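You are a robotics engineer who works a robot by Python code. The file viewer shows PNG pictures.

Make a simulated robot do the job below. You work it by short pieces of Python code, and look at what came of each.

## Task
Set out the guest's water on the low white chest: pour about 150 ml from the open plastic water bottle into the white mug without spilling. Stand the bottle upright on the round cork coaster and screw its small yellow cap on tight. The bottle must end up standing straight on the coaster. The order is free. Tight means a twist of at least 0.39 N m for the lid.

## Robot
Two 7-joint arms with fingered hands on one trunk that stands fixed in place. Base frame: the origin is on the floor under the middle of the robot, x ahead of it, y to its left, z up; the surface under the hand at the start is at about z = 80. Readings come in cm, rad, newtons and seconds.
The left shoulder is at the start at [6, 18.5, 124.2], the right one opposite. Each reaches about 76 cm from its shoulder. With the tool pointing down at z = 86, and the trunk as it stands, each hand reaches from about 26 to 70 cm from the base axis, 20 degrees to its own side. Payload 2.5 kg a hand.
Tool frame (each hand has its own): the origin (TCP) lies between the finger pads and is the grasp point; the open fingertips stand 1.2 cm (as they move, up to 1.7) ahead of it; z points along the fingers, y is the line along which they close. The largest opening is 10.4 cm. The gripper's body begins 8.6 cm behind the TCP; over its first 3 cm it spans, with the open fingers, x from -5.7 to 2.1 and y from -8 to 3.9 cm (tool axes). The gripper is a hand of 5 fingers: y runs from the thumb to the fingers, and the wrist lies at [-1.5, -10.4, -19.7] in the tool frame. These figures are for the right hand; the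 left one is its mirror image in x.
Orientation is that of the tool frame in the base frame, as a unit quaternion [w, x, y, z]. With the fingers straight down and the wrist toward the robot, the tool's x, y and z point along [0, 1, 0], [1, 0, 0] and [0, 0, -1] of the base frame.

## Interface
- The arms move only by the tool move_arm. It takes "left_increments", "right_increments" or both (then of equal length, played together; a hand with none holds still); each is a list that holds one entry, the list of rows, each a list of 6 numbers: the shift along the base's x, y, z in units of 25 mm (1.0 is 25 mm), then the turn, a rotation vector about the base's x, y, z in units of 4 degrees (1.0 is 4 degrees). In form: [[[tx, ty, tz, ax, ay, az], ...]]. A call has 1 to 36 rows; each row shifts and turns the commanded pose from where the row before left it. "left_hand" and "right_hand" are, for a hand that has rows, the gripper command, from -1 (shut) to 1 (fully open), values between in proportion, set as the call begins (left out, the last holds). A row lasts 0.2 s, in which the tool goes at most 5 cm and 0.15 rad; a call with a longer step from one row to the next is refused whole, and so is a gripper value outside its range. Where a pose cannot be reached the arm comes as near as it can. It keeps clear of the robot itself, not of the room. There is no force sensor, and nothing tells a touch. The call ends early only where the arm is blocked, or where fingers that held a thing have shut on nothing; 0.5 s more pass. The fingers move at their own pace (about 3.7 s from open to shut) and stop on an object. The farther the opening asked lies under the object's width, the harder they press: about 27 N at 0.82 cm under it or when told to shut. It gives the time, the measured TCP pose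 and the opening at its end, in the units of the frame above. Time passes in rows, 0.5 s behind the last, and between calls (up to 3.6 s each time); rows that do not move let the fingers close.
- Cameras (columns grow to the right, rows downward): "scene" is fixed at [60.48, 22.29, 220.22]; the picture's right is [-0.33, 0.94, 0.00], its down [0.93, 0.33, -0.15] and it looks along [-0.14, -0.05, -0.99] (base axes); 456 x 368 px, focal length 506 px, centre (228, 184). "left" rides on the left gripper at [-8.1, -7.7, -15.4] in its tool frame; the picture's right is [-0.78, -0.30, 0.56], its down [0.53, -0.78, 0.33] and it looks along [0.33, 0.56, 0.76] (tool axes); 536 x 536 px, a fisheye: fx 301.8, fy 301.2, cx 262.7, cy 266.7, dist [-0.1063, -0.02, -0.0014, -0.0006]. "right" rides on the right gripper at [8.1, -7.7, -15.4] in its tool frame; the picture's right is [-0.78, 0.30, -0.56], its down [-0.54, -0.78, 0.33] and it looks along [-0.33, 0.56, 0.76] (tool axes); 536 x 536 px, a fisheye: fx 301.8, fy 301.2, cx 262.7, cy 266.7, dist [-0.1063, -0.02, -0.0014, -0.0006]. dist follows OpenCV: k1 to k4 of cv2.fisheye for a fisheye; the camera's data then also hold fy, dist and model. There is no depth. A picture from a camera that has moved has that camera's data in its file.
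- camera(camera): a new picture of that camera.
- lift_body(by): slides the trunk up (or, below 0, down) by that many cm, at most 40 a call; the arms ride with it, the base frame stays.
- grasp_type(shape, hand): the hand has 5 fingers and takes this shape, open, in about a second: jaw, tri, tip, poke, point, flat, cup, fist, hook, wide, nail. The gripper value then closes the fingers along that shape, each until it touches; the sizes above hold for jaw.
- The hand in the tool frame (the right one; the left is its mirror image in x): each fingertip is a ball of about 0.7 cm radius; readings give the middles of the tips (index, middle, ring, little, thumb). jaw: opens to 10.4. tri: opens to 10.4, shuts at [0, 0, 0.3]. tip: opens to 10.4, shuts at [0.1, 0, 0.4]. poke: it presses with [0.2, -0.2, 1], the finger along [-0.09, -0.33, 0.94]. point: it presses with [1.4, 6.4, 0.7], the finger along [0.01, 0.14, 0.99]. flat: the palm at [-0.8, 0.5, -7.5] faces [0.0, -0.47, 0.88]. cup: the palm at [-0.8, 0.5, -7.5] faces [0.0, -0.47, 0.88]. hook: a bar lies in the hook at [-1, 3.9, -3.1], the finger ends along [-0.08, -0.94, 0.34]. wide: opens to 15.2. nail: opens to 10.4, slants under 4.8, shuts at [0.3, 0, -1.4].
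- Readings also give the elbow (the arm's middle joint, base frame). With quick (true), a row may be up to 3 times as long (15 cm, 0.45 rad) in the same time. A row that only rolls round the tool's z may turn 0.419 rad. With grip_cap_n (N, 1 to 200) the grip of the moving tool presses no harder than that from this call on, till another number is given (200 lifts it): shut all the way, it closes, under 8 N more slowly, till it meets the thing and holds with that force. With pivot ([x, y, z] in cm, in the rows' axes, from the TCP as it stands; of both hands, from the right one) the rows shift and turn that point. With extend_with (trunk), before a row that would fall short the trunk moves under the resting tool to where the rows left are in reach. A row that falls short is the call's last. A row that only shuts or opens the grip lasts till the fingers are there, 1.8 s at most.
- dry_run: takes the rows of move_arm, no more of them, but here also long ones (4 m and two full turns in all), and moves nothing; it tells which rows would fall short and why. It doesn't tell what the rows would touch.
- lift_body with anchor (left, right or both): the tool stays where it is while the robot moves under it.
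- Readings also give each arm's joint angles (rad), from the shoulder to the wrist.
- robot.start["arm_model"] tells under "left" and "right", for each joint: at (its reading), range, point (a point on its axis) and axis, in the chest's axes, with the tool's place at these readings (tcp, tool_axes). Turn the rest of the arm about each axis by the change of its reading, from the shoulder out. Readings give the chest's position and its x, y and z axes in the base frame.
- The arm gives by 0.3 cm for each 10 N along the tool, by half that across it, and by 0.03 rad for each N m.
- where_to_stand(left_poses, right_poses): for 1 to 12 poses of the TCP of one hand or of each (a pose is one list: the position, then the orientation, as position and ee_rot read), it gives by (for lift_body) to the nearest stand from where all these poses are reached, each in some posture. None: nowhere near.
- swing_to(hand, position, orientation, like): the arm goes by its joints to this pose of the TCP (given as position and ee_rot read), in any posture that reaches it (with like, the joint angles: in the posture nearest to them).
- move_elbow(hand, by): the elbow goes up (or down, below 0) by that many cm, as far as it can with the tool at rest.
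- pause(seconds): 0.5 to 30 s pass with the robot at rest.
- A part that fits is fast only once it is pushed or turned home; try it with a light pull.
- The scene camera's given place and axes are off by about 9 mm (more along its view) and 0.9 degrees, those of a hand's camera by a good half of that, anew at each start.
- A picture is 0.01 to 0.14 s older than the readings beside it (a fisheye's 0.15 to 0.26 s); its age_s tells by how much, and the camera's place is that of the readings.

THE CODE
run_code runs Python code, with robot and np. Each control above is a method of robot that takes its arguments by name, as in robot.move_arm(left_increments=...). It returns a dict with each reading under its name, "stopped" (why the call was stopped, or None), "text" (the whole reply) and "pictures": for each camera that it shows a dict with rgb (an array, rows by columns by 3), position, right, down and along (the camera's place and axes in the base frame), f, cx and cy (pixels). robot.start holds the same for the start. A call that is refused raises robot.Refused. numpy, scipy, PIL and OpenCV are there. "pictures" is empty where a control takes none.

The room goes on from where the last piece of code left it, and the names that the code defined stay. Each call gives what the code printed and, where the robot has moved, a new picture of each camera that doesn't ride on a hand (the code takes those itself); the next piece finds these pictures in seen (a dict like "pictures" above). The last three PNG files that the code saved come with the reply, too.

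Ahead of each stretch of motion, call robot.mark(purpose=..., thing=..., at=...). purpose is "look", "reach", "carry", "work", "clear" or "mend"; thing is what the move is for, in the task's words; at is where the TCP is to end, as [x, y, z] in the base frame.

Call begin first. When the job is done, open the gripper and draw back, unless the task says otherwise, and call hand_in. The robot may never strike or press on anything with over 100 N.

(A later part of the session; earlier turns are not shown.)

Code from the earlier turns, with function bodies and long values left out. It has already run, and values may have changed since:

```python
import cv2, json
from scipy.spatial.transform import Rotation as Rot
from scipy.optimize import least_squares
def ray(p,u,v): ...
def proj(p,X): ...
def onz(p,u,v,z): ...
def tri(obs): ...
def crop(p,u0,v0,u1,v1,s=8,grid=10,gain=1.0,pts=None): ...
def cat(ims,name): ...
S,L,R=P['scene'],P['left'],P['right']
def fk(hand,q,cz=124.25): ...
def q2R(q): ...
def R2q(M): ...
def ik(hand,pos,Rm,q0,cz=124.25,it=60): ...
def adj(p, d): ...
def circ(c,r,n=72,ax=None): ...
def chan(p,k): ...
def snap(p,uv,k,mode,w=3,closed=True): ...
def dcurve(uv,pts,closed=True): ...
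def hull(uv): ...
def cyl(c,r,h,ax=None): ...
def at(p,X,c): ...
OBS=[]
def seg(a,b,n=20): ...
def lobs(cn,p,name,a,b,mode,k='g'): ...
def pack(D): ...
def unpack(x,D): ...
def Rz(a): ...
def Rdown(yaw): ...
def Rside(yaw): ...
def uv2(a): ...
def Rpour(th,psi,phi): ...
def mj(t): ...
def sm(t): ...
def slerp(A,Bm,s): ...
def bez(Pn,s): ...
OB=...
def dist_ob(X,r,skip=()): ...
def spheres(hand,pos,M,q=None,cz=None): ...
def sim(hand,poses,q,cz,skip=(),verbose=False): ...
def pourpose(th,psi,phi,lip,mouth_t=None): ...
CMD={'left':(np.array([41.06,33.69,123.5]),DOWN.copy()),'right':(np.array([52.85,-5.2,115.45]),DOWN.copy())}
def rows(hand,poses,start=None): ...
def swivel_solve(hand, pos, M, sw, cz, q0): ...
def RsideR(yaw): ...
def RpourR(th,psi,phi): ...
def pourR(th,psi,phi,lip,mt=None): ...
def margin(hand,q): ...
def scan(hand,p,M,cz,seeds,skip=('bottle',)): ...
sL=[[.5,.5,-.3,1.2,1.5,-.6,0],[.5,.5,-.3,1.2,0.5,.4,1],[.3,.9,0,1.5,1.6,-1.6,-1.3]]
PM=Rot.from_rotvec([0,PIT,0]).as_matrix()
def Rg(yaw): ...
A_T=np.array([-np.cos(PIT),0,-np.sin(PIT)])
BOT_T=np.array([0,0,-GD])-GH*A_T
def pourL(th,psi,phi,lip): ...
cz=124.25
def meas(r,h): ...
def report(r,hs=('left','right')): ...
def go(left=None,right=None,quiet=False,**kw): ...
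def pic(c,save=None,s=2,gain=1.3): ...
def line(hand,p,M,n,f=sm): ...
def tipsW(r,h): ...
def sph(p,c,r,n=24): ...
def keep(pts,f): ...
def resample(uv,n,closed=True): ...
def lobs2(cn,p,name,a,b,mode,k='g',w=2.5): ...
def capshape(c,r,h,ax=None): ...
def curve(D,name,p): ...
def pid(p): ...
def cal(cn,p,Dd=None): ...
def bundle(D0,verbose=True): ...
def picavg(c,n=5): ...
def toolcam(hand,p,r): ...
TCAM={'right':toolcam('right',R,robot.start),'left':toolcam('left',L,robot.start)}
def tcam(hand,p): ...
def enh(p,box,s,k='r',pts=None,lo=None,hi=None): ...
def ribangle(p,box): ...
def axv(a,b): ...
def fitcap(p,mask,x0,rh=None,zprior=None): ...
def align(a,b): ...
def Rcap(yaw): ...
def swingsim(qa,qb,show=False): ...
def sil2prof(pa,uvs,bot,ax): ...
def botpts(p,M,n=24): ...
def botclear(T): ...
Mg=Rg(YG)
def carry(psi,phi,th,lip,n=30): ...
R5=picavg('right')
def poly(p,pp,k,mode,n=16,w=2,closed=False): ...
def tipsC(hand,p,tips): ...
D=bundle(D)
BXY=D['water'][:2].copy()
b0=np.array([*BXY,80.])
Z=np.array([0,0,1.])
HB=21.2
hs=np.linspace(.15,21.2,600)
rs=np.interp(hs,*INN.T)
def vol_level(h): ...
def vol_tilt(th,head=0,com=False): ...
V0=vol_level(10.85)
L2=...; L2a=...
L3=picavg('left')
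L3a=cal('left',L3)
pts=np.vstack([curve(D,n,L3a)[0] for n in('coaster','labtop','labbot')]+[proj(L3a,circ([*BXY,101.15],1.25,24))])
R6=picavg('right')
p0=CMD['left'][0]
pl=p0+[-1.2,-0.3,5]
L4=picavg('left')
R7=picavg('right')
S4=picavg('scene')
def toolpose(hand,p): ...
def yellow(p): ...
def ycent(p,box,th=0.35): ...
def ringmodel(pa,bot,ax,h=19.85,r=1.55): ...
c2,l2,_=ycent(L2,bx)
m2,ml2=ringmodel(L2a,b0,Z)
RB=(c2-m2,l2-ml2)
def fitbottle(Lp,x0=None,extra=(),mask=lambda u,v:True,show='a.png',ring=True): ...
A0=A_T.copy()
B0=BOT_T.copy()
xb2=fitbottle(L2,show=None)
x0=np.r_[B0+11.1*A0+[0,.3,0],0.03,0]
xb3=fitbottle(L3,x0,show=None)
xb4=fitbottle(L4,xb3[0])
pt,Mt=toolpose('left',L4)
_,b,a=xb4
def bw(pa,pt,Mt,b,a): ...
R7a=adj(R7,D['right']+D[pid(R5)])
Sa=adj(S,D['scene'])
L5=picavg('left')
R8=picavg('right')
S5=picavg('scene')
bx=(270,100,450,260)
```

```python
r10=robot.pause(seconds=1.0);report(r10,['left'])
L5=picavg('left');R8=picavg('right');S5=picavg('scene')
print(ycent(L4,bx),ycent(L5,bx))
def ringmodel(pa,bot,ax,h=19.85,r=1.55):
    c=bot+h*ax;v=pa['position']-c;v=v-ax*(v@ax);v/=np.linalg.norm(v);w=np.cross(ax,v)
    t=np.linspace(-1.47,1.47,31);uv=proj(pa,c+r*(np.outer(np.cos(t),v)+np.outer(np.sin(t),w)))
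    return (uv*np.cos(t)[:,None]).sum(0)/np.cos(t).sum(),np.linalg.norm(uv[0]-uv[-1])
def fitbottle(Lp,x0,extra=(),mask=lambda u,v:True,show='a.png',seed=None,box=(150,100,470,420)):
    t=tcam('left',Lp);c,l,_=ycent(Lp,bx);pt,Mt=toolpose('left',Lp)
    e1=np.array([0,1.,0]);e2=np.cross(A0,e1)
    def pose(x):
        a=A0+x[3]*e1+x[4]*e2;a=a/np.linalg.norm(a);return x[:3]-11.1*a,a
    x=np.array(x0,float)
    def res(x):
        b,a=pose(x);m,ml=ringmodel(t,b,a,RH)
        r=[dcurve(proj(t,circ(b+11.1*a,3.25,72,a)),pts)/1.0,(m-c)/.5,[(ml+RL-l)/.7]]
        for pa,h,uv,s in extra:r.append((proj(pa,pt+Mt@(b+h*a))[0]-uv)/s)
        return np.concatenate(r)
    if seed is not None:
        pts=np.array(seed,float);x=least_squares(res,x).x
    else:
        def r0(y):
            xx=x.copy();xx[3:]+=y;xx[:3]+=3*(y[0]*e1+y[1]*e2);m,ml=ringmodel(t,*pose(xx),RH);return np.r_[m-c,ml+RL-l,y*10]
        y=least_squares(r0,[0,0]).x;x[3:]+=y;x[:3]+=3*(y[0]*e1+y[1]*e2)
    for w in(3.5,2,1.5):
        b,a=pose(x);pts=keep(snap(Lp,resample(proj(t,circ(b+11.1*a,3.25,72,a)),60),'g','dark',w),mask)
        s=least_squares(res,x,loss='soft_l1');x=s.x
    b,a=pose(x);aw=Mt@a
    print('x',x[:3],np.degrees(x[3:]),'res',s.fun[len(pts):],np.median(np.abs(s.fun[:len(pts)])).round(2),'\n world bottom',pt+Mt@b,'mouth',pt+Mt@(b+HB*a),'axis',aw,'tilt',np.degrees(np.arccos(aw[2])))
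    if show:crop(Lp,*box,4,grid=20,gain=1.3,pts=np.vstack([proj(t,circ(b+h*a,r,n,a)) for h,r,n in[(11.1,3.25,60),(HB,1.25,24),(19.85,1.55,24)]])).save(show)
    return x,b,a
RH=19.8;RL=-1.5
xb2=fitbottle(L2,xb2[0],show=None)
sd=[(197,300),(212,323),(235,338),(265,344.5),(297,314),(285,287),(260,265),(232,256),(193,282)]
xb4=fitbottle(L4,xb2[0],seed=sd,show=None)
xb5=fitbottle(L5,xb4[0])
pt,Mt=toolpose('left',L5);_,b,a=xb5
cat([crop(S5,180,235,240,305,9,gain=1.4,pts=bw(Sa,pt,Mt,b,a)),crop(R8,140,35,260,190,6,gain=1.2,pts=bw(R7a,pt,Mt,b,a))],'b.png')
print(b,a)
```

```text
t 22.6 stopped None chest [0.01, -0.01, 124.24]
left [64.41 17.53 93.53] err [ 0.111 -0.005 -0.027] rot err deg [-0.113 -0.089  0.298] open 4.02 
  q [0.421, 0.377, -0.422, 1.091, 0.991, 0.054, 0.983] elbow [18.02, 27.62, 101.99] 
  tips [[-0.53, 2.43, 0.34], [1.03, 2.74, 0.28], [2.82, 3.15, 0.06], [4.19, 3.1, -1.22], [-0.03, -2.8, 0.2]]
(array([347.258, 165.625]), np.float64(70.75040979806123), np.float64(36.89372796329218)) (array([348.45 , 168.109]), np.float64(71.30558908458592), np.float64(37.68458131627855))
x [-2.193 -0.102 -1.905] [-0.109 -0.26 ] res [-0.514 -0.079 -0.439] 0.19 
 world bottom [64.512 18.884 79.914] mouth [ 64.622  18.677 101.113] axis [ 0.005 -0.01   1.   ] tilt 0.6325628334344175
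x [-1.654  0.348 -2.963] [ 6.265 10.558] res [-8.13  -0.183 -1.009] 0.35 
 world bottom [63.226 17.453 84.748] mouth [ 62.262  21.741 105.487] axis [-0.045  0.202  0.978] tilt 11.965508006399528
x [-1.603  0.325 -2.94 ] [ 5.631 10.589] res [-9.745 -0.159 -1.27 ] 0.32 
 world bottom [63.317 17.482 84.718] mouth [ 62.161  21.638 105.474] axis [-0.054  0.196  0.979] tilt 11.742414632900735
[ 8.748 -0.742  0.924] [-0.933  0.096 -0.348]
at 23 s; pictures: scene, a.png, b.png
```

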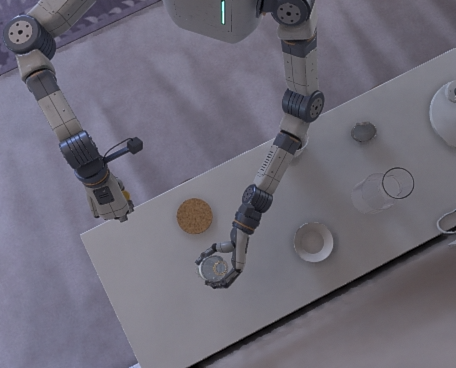

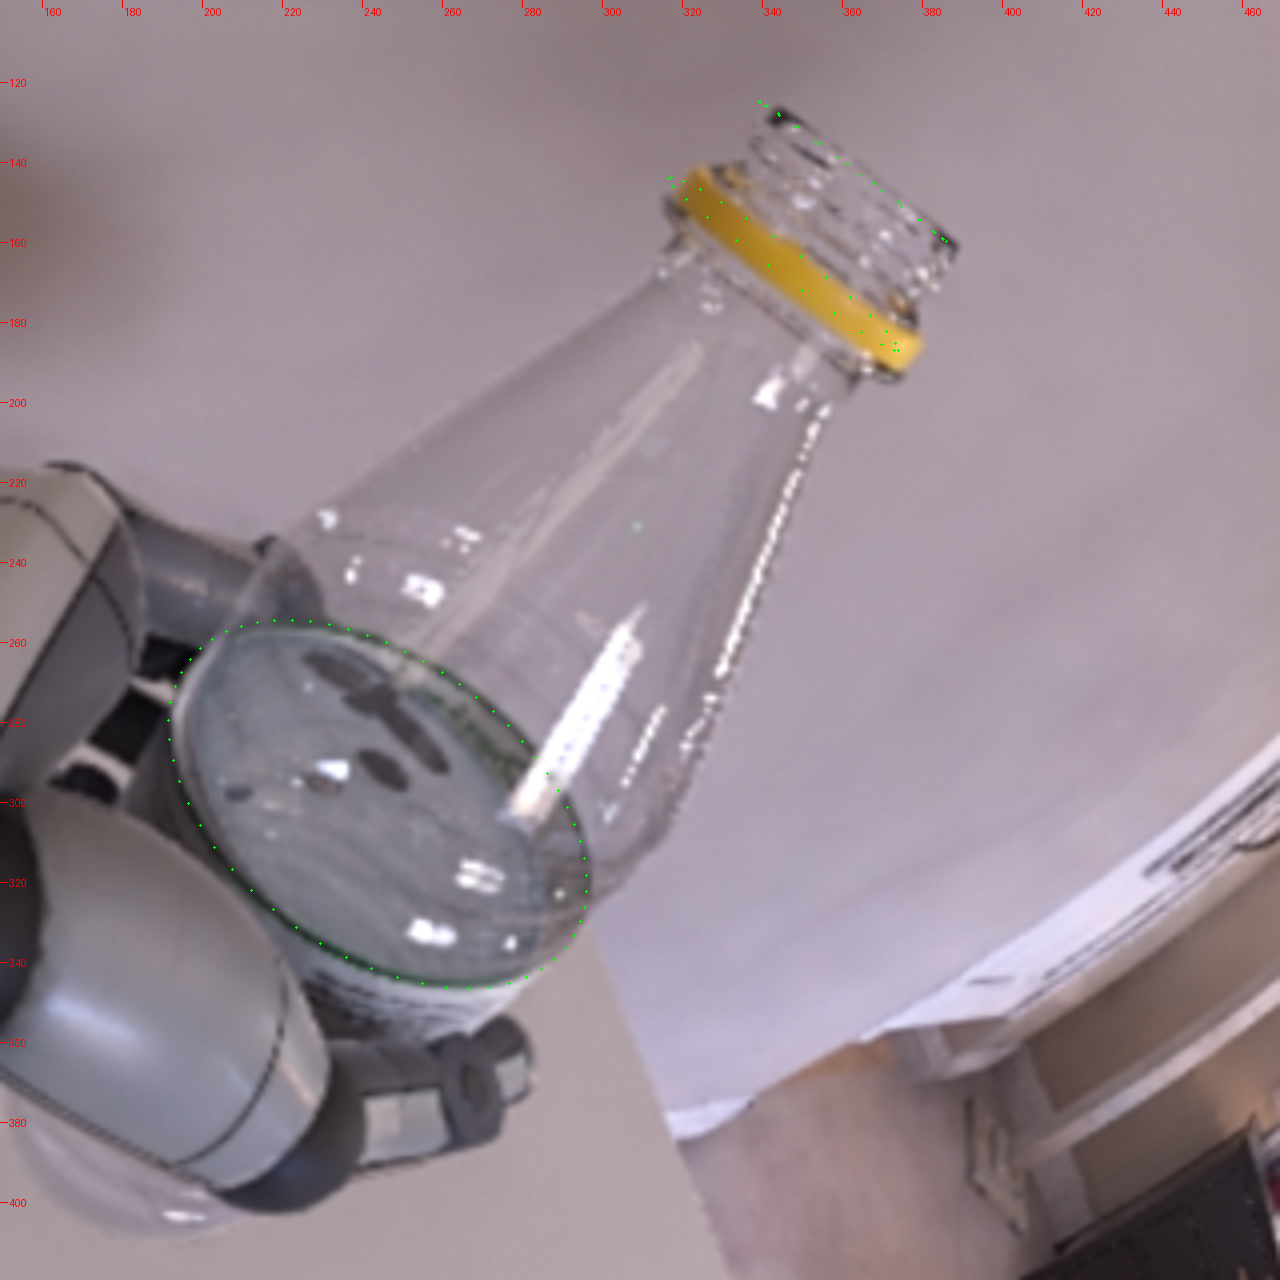

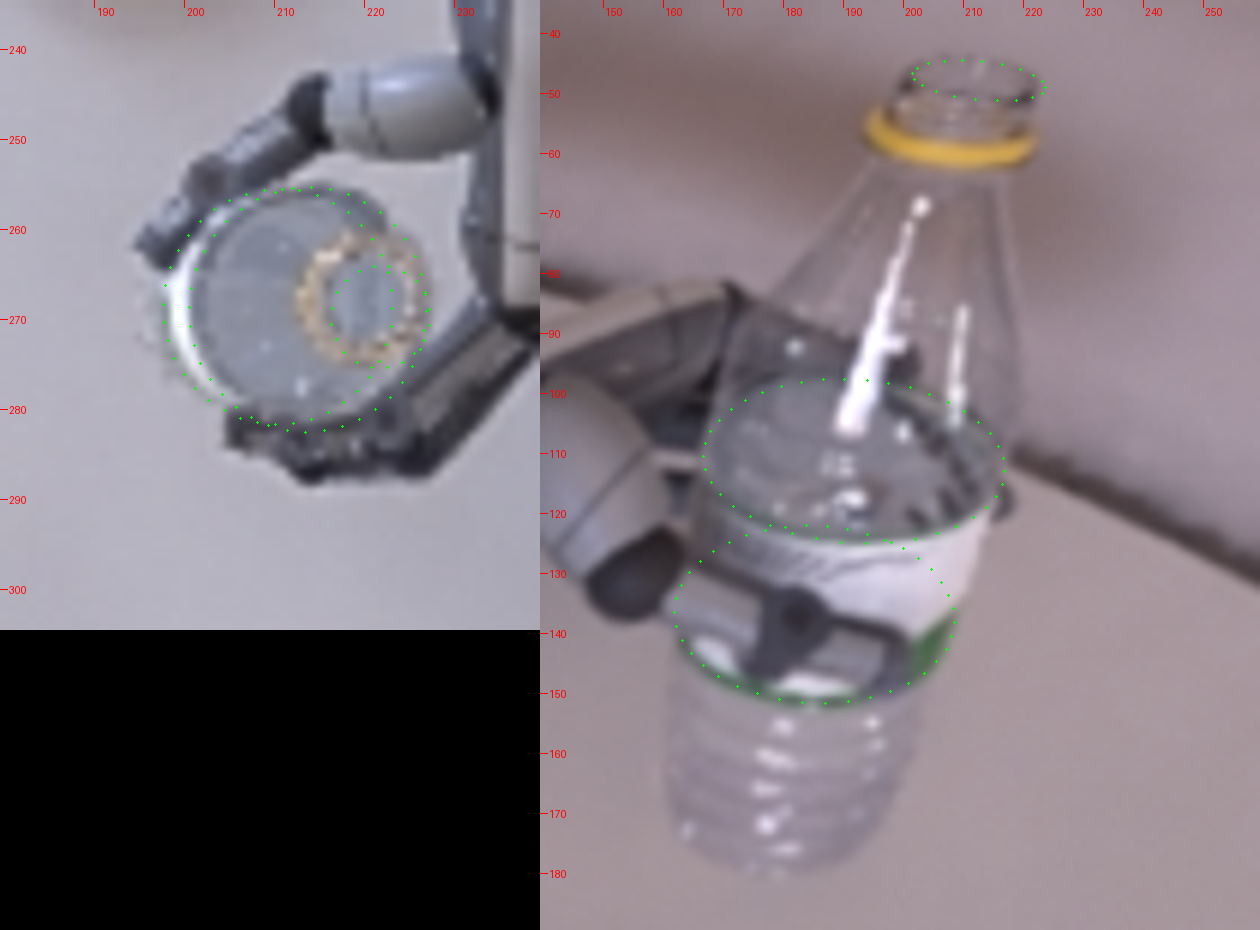

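```python
def fitbottle(Lp,x0,extra=(),mask=lambda u,v:True,show='a.png',seed=None,box=(150,100,470,420)):
    t=tcam('left',Lp);c,l,_=ycent(Lp,bx);pt,Mt=toolpose('left',Lp)
    e1=np.array([0,1.,0]);e2=np.cross(A0,e1)
    def pose(x):
        a=A0+x[3]*e1+x[4]*e2;a=a/np.linalg.norm(a);return x[:3]-11.1*a,a
    x=np.array(x0,float)
    def res(x):
        b,a=pose(x);m,ml=ringmodel(t,b,a,RH)
        d=dcurve(proj(t,circ(b+11.1*a,3.25,72,a)),pts)
        r=[np.sign(d)*np.sqrt(2*(np.sqrt(1+d*d)-1)),(m-c)/.4,[(ml+RL-l)/.7]]
        for pa,h,uv,s in extra:r.append((proj(pa,pt+Mt@(b+h*a))[0]-uv)/s)
        return np.concatenate(r)
    if seed is not None:
        pts=np.array(seed,float);x=least_squares(res,x).x
    else:
        def r0(y):
            xx=x.copy();xx[3:]+=y;xx[:3]+=3*(y[0]*e1+y[1]*e2);m,ml=ringmodel(t,*pose(xx),RH);return np.r_[m-c,ml+RL-l,y*30]
        y=least_squares(r0,[0,0]).x;x[3:]+=y;x[:3]+=3*(y[0]*e1+y[1]*e2)
    for w in(3.5,2,1.5):
        b,a=pose(x);pts=keep(snap(Lp,resample(proj(t,circ(b+11.1*a,3.25,72,a)),60),'g','dark',w),mask)
        s=least_squares(res,x);x=s.x
    b,a=pose(x);aw=Mt@a
    print('x',x[:3],np.degrees(x[3:]),'res',s.fun[len(pts):],np.median(np.abs(s.fun[:len(pts)])).round(2),'ring',c,round(l,1),'\n world bottom',pt+Mt@b,'mouth',pt+Mt@(b+HB*a),'axis',aw,'tilt',np.degrees(np.arccos(aw[2])))
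    if show:crop(Lp,*box,4,grid=20,gain=1.3,pts=np.vstack([proj(t,circ(b+h*a,r,n,a)) for h,r,n in[(11.1,3.25,60),(HB,1.25,24),(19.85,1.55,24)]])).save(show)
    return x,b,a
r10=robot.pause(seconds=1.5);report(r10,['left'])
L6=picavg('left');R9=picavg('right');S6=picavg('scene')
xb4=fitbottle(L4,xb4[0],show=None);xb5=fitbottle(L5,xb4[0],show=None);xb6=fitbottle(L6,xb5[0])
pt,Mt=toolpose('left',L6);_,b,a=xb6
cat([crop(S6,180,235,240,305,9,gain=1.4,pts=bw(Sa,pt,Mt,b,a)),crop(R9,140,35,260,190,6,gain=1.2,pts=bw(R7a,pt,Mt,b,a))],'b.png')
print(b,a)
```

```text
t 24.1 stopped None chest [0.01, -0.01, 124.24]
left [64.42 17.54 93.53] err [ 0.121  0.005 -0.027] rot err deg [-0.113 -0.089  0.298] open 4.02 
  q [0.421, 0.379, -0.422, 1.091, 0.991, 0.054, 0.983] elbow [18.02, 27.62, 101.99] 
  tips [[-0.53, 2.43, 0.34], [1.03, 2.74, 0.28], [2.82, 3.15, 0.06], [4.19, 3.1, -1.22], [-0.03, -2.8, 0.2]]
x [-1.721  0.259 -3.061] [6.1   9.656] res [-0.943 -0.218 -0.623] 0.55 ring [347.258 165.625] 70.8 
 world bottom [63.007 17.59  84.8  ] mouth [ 62.226  21.614 105.6  ] axis [-0.037  0.19   0.981] tilt 11.150641891608764
x [-1.685  0.224 -3.061] [5.365 9.534] res [-1.031 -0.163 -0.742] 0.6 ring [348.45  168.109] 71.3 
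 world bottom [63.069 17.657 84.782] mouth [ 62.108  21.486 105.611] axis [-0.045  0.181  0.983] tilt 10.733359272957216
x [-1.656  0.192 -3.058] [4.648 9.423] res [-0.969 -0.144 -0.703] 0.58 ring [349.629 170.506] 71.7 
 world bottom [63.13  17.758 84.739] mouth [ 62.007  21.378 105.597] axis [-0.053  0.171  0.984] tilt 10.299961479097092
[ 8.785 -0.694  0.606] [-0.941  0.08  -0.33 ]
at 24 s; pictures: scene, a.png, b.png
```

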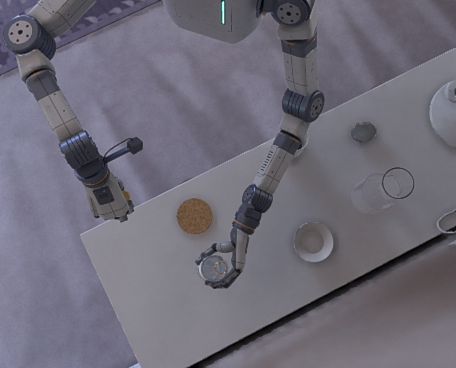

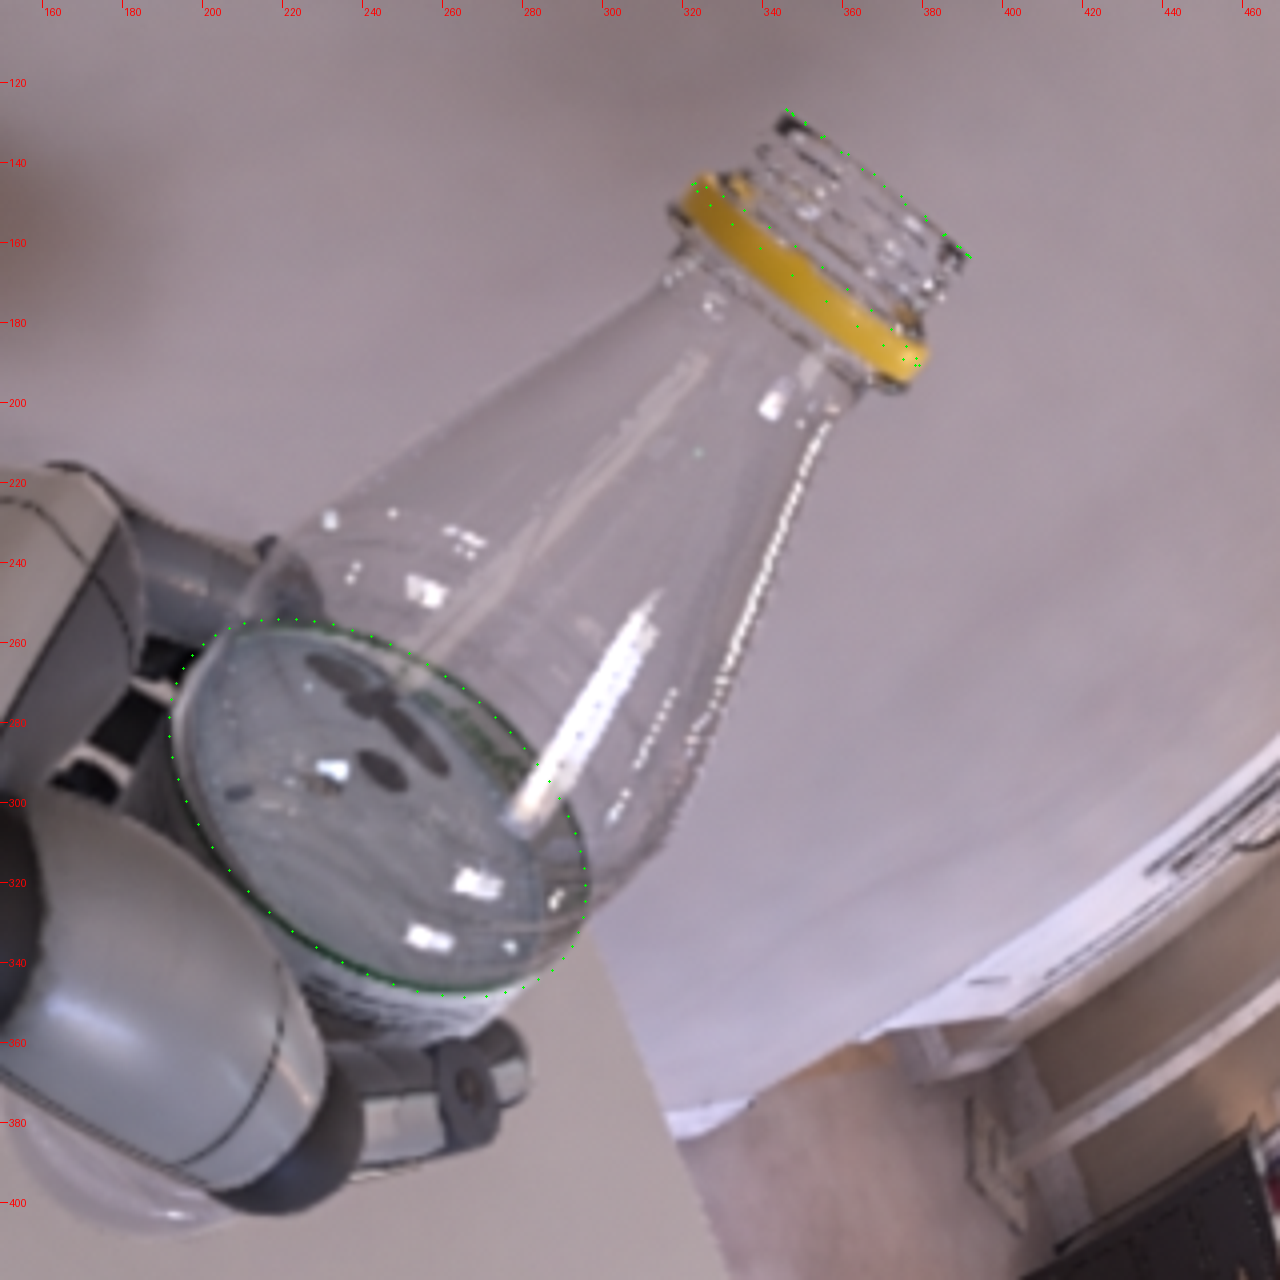

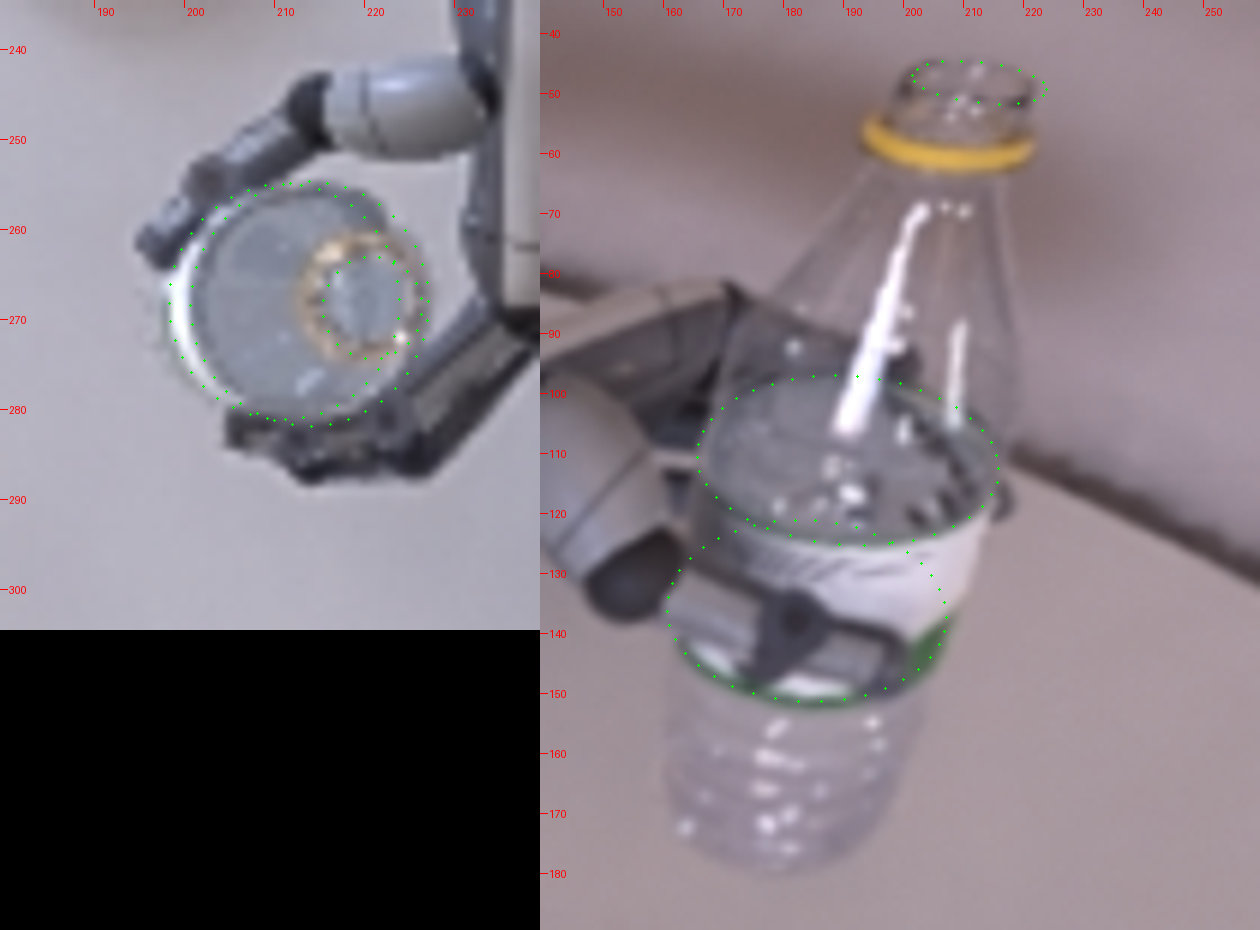

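```python
def setgrip(b,a):
    global A_T,BOT_T,PM
    A_T=np.array(a)/np.linalg.norm(a);BOT_T=np.array(b);PM=align(A_T,np.array([-1.,0,0]))
setgrip(xb6[1]+[0.05,0.1,0.1],xb6[2]+[0,-.012,0])
MUG=np.array([23.3,28.76,89.5]);OB.update(mug=(23.3,28.76,4,89.5),handle=(28.9,25,1.8,89))
ql=np.array(r10['left_joint angles'])
def carry(psi,phi,th,lip,n=30):
    pe,Me=pourL(th,psi,phi,lip);p0,M0=CMD['left']
    return [(bez([p0,p0+[-3,-2,6],[47,11,101],pe+[3,-8,4],pe],sm(t)),slerp(M0,Me,sm(t))) for t in np.linspace(0,1,n+1)[1:]]
for psi,phi in[(-160,100),(-165,95),(-165,105),(-172,90),(-172,100)]:
    lip=MUG+[0,0,3]-1.4*uv2(psi)
    T2=carry(psi,phi,58,lip+[0,0,7.5]);T3=[pourL(th,psi,phi,lip+[0,0,np.interp(th,[58,78,88],[7.5,0,-1])]) for th in range(60,94,2)]
    print(psi,phi,sim('left',T2+T3,ql,cz,['bottle']),botclear(T2+T3))
    print(robot.dry_run(left_increments=rows('left',T2+T3[1::3]))['text'].split('\n')[0],np.linalg.norm(np.array(rows('left',T2)[0])[:,3:],axis=1).max()*4)
    Xr,rr=spheres('right',*CMD['right'],np.array(r10['right_joint angles']),cz)
    print('  to right arm',min((np.linalg.norm(np.vstack([botpts(p,M),spheres('left',p,M)[0]])[:,None]-Xr,axis=2)-rr).min() for p,M in T2+T3))
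    p,M=T3[-3];print('  cam',p+M@TCAM['left']['position'],'tilts',[round(np.degrees(np.arccos((M@A_T)[2]))) for p,M in T2[::3]])
```

```text
-160 100 (array([ 1.935,  1.612, -2.418,  1.936, -1.45 ,  0.62 ,  1.867]), np.float64(0.0), np.float64(0.14), {'mug': 5.7, 'handle': 3.9, 'carafe': 5.3, 'bowl': 8.8, 'lamp': 15.1, 'top': 6.3}) {'mug': 1.5, 'handle': 3.4, 'carafe': 13.4, 'bowl': 3.2, 'lamp': 36.2, 'top': 4.3}
every row is in reach 6.82225182770611
  to right arm 14.38289626749695
  cam [ 23.241  35.714 103.704] tilts [10, 7, 5, 12, 22, 32, 42, 49, 55, 57]
-165 95 (array([ 1.737,  1.582, -2.252,  1.877, -1.165,  0.592,  1.562]), np.float64(0.0), np.float64(0.3), {'mug': 5.7, 'handle': 3.9, 'carafe': 4.6, 'bowl': 8.2, 'lamp': 15.4, 'top': 6.8}) {'mug': 1.5, 'handle': 2.9, 'carafe': 14.7, 'bowl': 3.9, 'lamp': 36.8, 'top': 4.3}
every row is in reach 6.810227399784393
  to right arm 14.397369816667682
  cam [ 23.582  36.6   103.09 ] tilts [10, 7, 6, 12, 22, 32, 42, 49, 55, 57]
-165 105 (array([ 1.986,  1.527, -2.474,  1.963, -1.552,  0.653,  1.948]), np.float64(0.0), np.float64(0.09), {'mug': 5.7, 'handle': 3.1, 'carafe': 8.0, 'bowl': 8.6, 'lamp': 16.1, 'top': 5.9}) {'mug': 1.5, 'handle': 2.9, 'carafe': 14.7, 'bowl': 3.9, 'lamp': 36.8, 'top': 4.3}
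every row is in reach 7.239513252076076
  to right arm 14.287671818855173
  cam [ 24.123  34.736 104.232] tilts [10, 7, 5, 12, 22, 33, 42, 50, 55, 57]
-172 90 (array([ 1.529,  1.528, -2.073,  1.801, -0.881,  0.64 ,  1.244]), np.float64(0.0), np.float64(0.46), {'mug': 5.7, 'handle': 4.0, 'carafe': 4.4, 'bowl': 7.8, 'lamp': 15.7, 'top': 7.3}) {'mug': 1.5, 'handle': 2.2, 'carafe': 16.1, 'bowl': 5.3, 'lamp': 36.9, 'top': 4.3}
every row is in reach 6.876691926676053
  to right arm 14.394228937843234
  cam [ 24.388  37.383 102.397] tilts [10, 8, 7, 13, 23, 33, 42, 50, 55, 57]
-172 100 (array([ 1.818,  1.502, -2.323,  1.908, -1.291,  0.633,  1.637]), np.float64(0.0), np.float64(0.24), {'mug': 5.7, 'handle': 3.0, 'carafe': 7.9, 'bowl': 8.1, 'lamp': 16.2, 'top': 6.3}) {'mug': 1.5, 'handle': 2.2, 'carafe': 16.1, 'bowl': 5.3, 'lamp': 36.9, 'top': 4.3}
every row is in reach 7.309503155465744
  to right arm 14.302189620757343
  cam [ 24.688  35.574 103.704] tilts [10, 7, 6, 13, 23, 33, 43, 50, 55, 58]
at 24 s; pictures: scene
```

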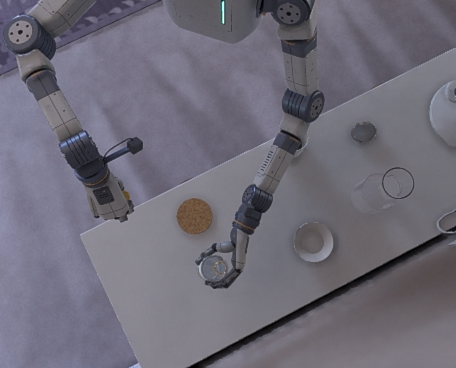

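```python
PSI,PHI=-167,98
lip=MUG+[0,0,3]-1.4*uv2(PSI)
T2=carry(PSI,PHI,55,lip+[0,0,9.0],n=30)
for p,M in T2[5::5]:print(scan('left',p,M,cz,[sL[0],sL[2],[1.5,1.4,-2,1.8,-.9,.6,1.2]]))
dr=robot.dry_run(left_increments=rows('left',T2));print(dr['text'].split('\n')[0],botclear(T2))
if 'every row' in dr['text']:
    robot.mark(purpose='carry',thing='open plastic water bottle',at=[float(x) for x in T2[-1][0]])
    r11=go(left=T2)
    L7=picavg('left');S7=picavg('scene')
    crop(L7,0,0,536,536,2,grid=50,gain=1.3).save('left.png');crop(S7,250,60,420,270,5,gain=1.4).save('b.png')
    xb7=fitbottle(L7,xb6[0])
```

```text
0:m0.49,mug6 20:m0.68,mug6 40:m0.87,mug7 60:m1.03,mug9 80:m1.14,han10 100:m0.94,han10 120:m0.48,han10 140:m0.07,han10
0:m0.55,mug6 20:m0.75,mug6 40:m0.97,mug9 60:m0.66,car11 80:m0.66,car9 100:m1.01,car9 120:m0.45,car11
0:m0.27,mug6 20:m0.50,mug7 40:m0.73,car9 60:m0.83,car8 80:m0.47,car7 100:m0.02,car8 120:m0.33,car9
20:m0.01,han8 40:m0.24,car7 60:m0.47,car7 80:m0.68,car7 100:m0.39,han8 120:m0.02,han8
40:m0.00,han6 60:m0.23,han6 80:m0.46,han6 100:m0.65,han6 120:m0.18,han6
every row is in reach {'mug': 6.2, 'handle': 6.3, 'carafe': 15.1, 'bowl': 7.0, 'lamp': 37.0, 'top': 4.3}
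t 30.3 stopped None chest [-0.0, 0.0, 124.24]
left [34.02 31.59 93.3 ] err [ 0.     0.017 -0.038] rot err deg [ 0.267 -0.022  0.011] open 3.94 
  q [1.696, 1.211, -2.183, 1.438, -0.805, 1.255, 1.684] elbow [17.33, 43.09, 124.33] 
  tips [[-0.53, 2.38, 0.27], [1.17, 2.67, 0.45], [2.68, 3.07, 0.06], [4.2, 3.06, -1.29], [0.09, -2.9, 0.23]]
x [-1.717  0.192 -3.092] [ 3.013 10.46 ] res [-0.641  0.197  1.55 ] 0.49 ring [350.728 171.544] 71.8 
 world bottom [41.897 32.993 90.173] mouth [ 25.122  29.366 102.618] axis [-0.791 -0.171  0.587] tilt 54.05261957539984
at 30 s; pictures: scene, left.png, b.png, a.png
```

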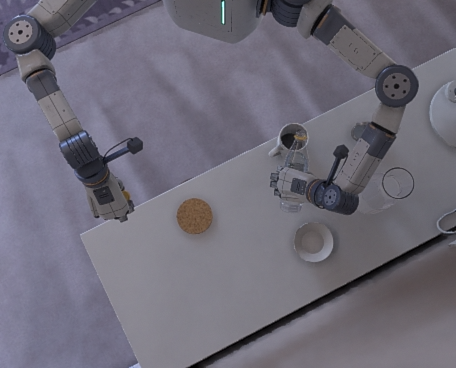

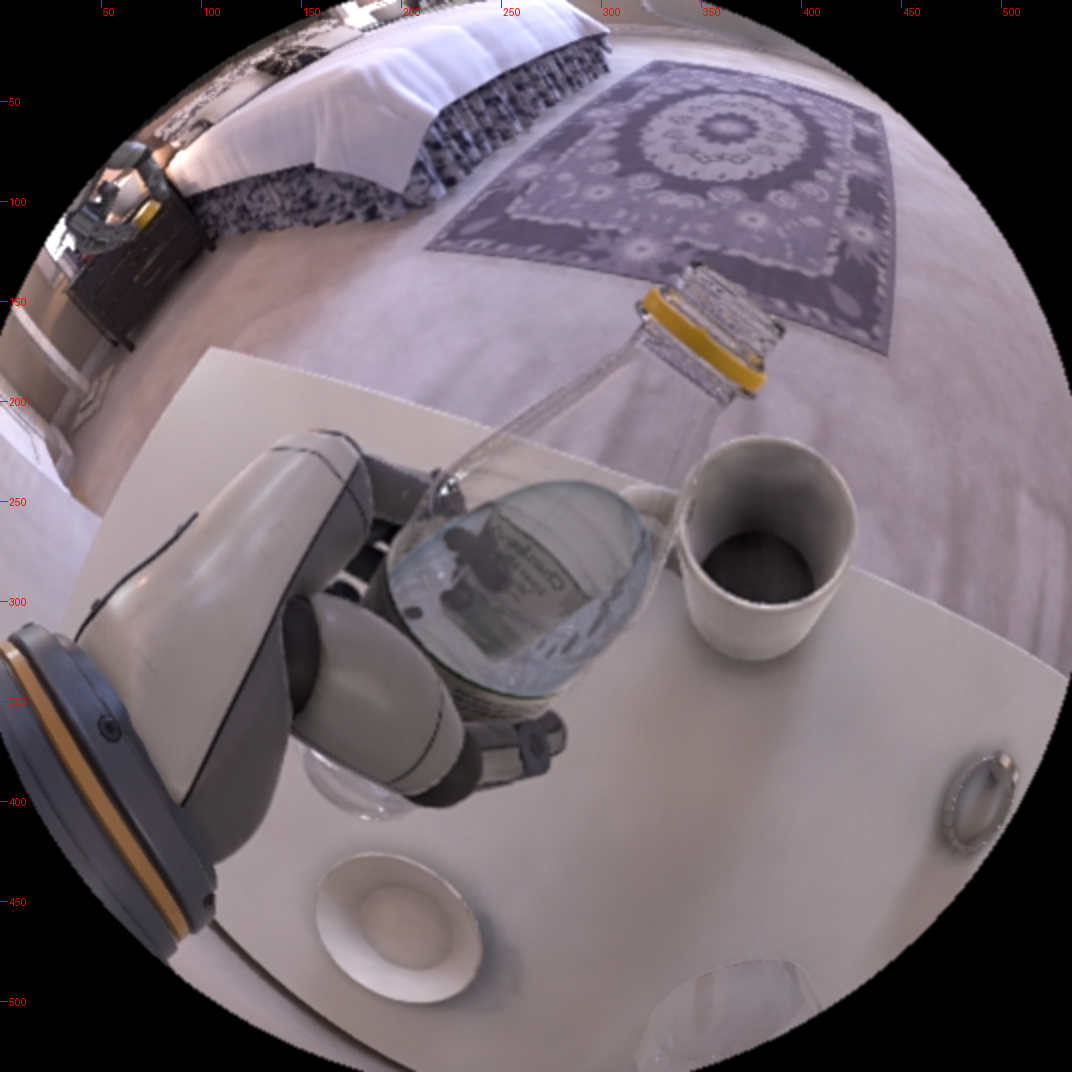

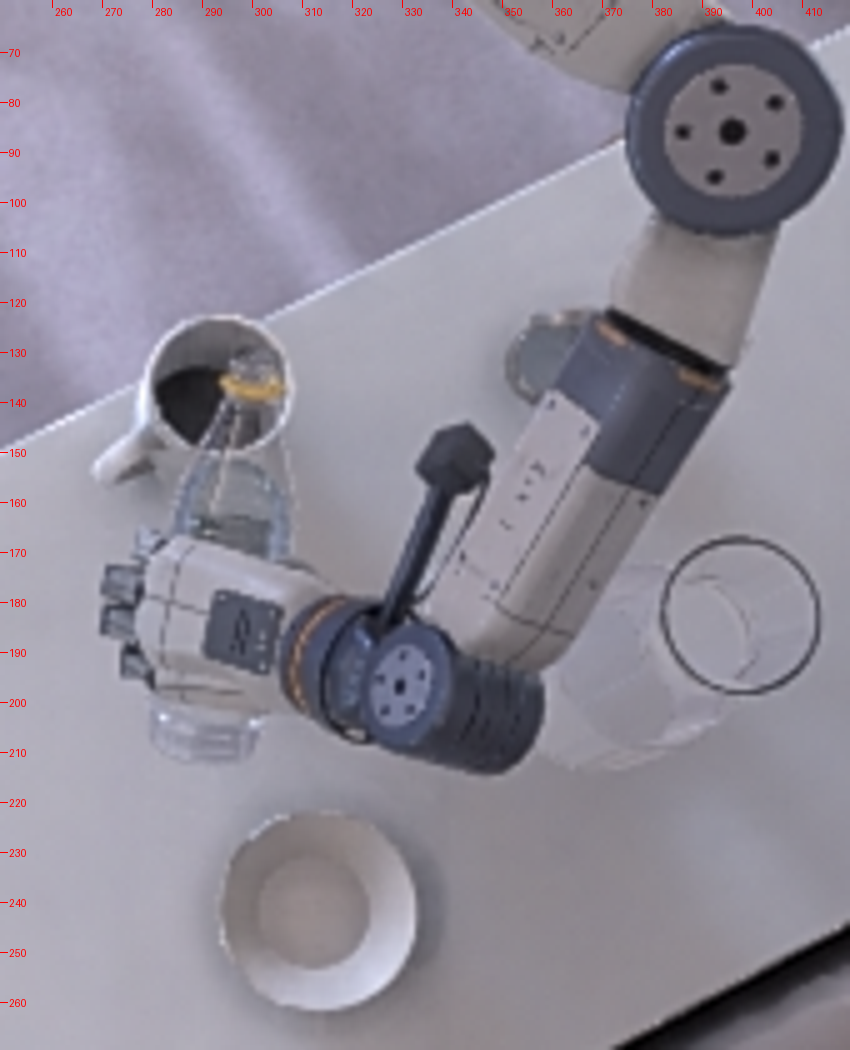

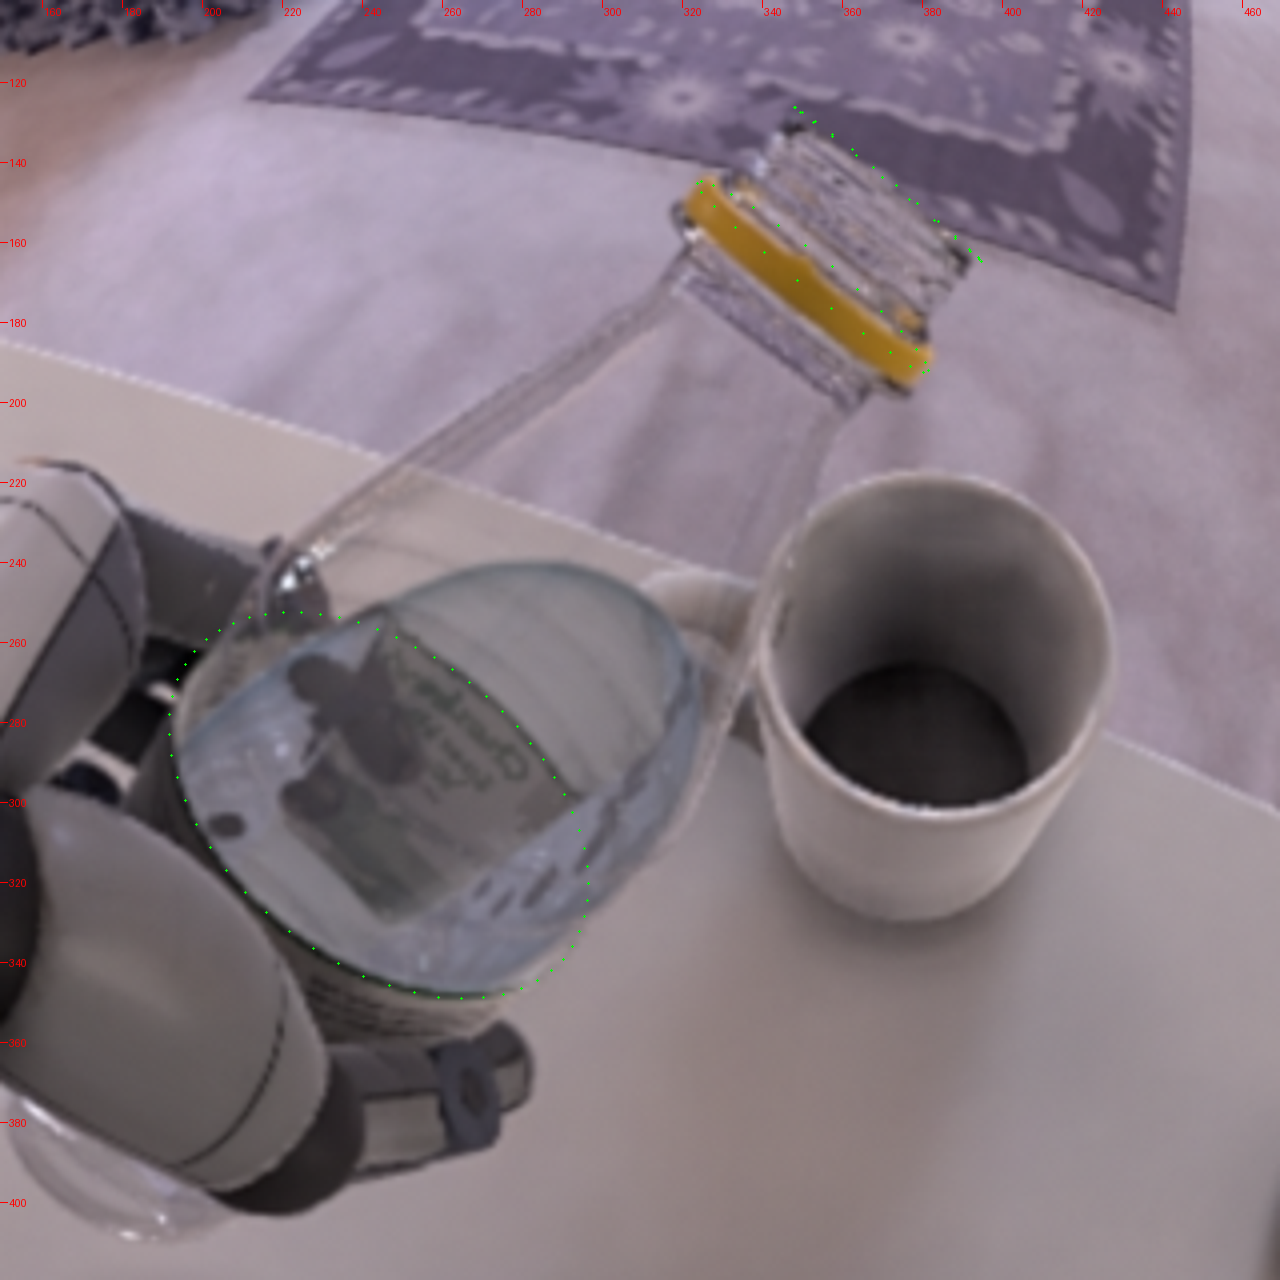

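```python
from scipy.optimize import brentq
def waterline(bot,ax,V):
    th=np.degrees(np.arccos(ax[2]));t=np.radians(th);head=brentq(lambda h:vol_tilt(th,h)-V,-25,10)
    up=(Z-ax*ax[2])/np.sin(t);sd=np.cross(ax,up)
    y=-1.09+((HB-hs)*np.cos(t)+head)/np.sin(t);ok=np.abs(y)<rs;i=np.nonzero(ok)[0];i=np.unique(np.r_[i[::8],i[-8:],i[:4]]);w=np.sqrt(rs[i]**2-y[i]**2)
    C=bot+np.outer(hs[i],ax)+np.outer(y[i],up)
    return np.vstack([C+np.outer(w,sd),(C-np.outer(w,sd))[::-1]]),head
L7a=adj(L7,D['left']);pt,Mt=toolpose('left',L7);_,b,a=xb7
OBS.append(('left',L7,'mug',snap(L7,at(L7a,circ(MUG,3.8,48),(383,261)),'g','bright',3)))
lobs2('left',L7,'front',(432,285),(530,337),'bright');lobs2('left',L7,'front',(110,175),(235,212),'bright')
D=bundle(D);L7a=cal('left',L7);Sa=adj(S,D['scene']);m=D['mug']
fl=poly(L7,[(352,283),(358,274),(367,267.5),(378,265),(390,268),(400,276),(406,288)],'g','abs',16)
o=least_squares(lambda x:np.r_[dcurve(proj(L7a,circ([m[0],m[1],x[0]],x[1])),fl)],[80.8,3.4]);print('floor',o.x,np.abs(o.fun).max())
print('outer',sil2prof(L7a,[(338.5,268),(340.5,290),(343.5,305),(406,313),(415,296),(425,277)],np.array([m[0],m[1],80]),Z).T)
Wl,hd=waterline(pt+Mt@b,Mt@a,V0)
pts=np.vstack([proj(L7a,Wl),proj(L7a,circ(m[:3],m[3],40)),proj(L7a,circ([m[0],m[1],o.x[0]],o.x[1],40))])
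crop(L7,180,200,440,360,5,grid=20,gain=1.5,pts=pts).save('a.png')
crop(L7,330,210,435,335,9,gain=1.8,pts=np.vstack([proj(L7a,circ(m[:3],r,40)) for r in(3.6,3.95)])).save('b.png')
crop(S7,265,115,320,220,9,gain=1.4,pts=np.vstack([bw(Sa,pt,Mt,b,a),proj(Sa,circ(pt+Mt@b,2.8,24,Mt@a))])).save('c.png')
```

```text
zt [79.887] +- [0.074]
coaster [50.937  9.644  5.007  0.387] +- [0.078 0.055 0.017 0.067]
cap [55.447 -0.305  1.468  1.392] +- [0.085 0.065 0.016 0.062]
mug [23.356 28.766 89.436  3.779] +- [0.096 0.075 0.181 0.027]
carafe [ 30.852  54.023 105.086   3.595] +- [0.107 0.143 0.195 0.024]
water [64.59  18.825 90.76   3.101] +- [0.084 0.058 0.115 0.066]
corner [ 65.588 -18.951   2.355  44.933] +- [0.157 0.108 0.003 0.121]
scene [-0.039  0.121  0.12   0.008  0.005  0.021] +- [0.395 0.4   0.242 0.003 0.003 0.002]
left [ 0.405 -0.211 -0.218  0.003  0.003 -0.003] +- [0.068 0.065 0.107 0.002 0.002 0.002]
right [ 0.15   0.072  0.073 -0.006 -0.008  0.003] +- [0.069 0.066 0.101 0.002 0.002 0.002]
label [91.056 86.362  3.252] +- [0.075 0.085 0.02 ]
mouth [101.107] +- [0.077]
p0 [-0.022  0.026 -0.004 -0.002 -0.002 -0.001] +- [0.05  0.052 0.047 0.002 0.002 0.002]
p1 [-0.026  0.016  0.026 -0.002 -0.001 -0.   ] +- [0.05  0.048 0.049 0.002 0.002 0.002]
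p2 [-0.018 -0.028  0.037  0.002  0.002  0.006] +- [0.04  0.042 0.043 0.002 0.002 0.002]
p3 [ 0.03  -0.018 -0.068  0.002 -0.001 -0.002] +- [0.042 0.041 0.049 0.002 0.002 0.002]
p4 [ 0.057 -0.012  0.021  0.001  0.002  0.002] +- [0.058 0.046 0.049 0.002 0.002 0.002]
p5 [-0.009  0.037 -0.003 -0.003 -0.001 -0.001] +- [0.045 0.054 0.044 0.002 0.002 0.002]
p6 [ 0.003 -0.021 -0.015  0.001  0.001 -0.001] +- [0.047 0.051 0.05  0.002 0.002 0.002]
s:coaster:0.20 l:coaster:0.17 r:coaster:0.28 s:cap:0.30 l:cap:0.26 r:cap:0.41 s:mug:0.28 l:mug:0.31 s:carafe:0.20 l:carafe:0.27 s:water:0.31 s:front:0.23 r:front:0.57 l:front:0.31 s:side:0.23 r:side:0.92 l:side:0.34 s:back:0.13 r:back:0.26 l:back:0.19 r:coaster:0.55 r:cap:0.34 r:front:2.37 r:back:0.17 r:back:0.30 r:side:0.85 r:labtop:0.21 r:labbot:0.12 r:labbot:0.32 l:labbot:0.85 r:coaster:0.65 r:cap:0.44 r:back:0.30 l:labtop:0.24 l:labtop:0.25 l:water:0.37 l:coaster:0.20 l:back:0.28 l:back:0.24 l:side:0.19 r:coaster:0.33 r:labbot:0.24 r:back:0.22 r:side:0.26 l:mug:0.65 l:front:1.45 l:front:0.39
[array([-0.247, -0.597]), array([2.131, 0.472]), array([ 0.281, -0.416]), array([-0.491,  0.483]), array([-0.719,  0.067])]
floor [80.403  3.364] 0.691927035991005
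outer [[ 8.66  3.4  -1.99  0.68  6.05 10.45]
 [ 3.93  4.01  3.87  3.97  3.85  3.8 ]]
at 30 s; pictures: a.png, b.png, c.png
```

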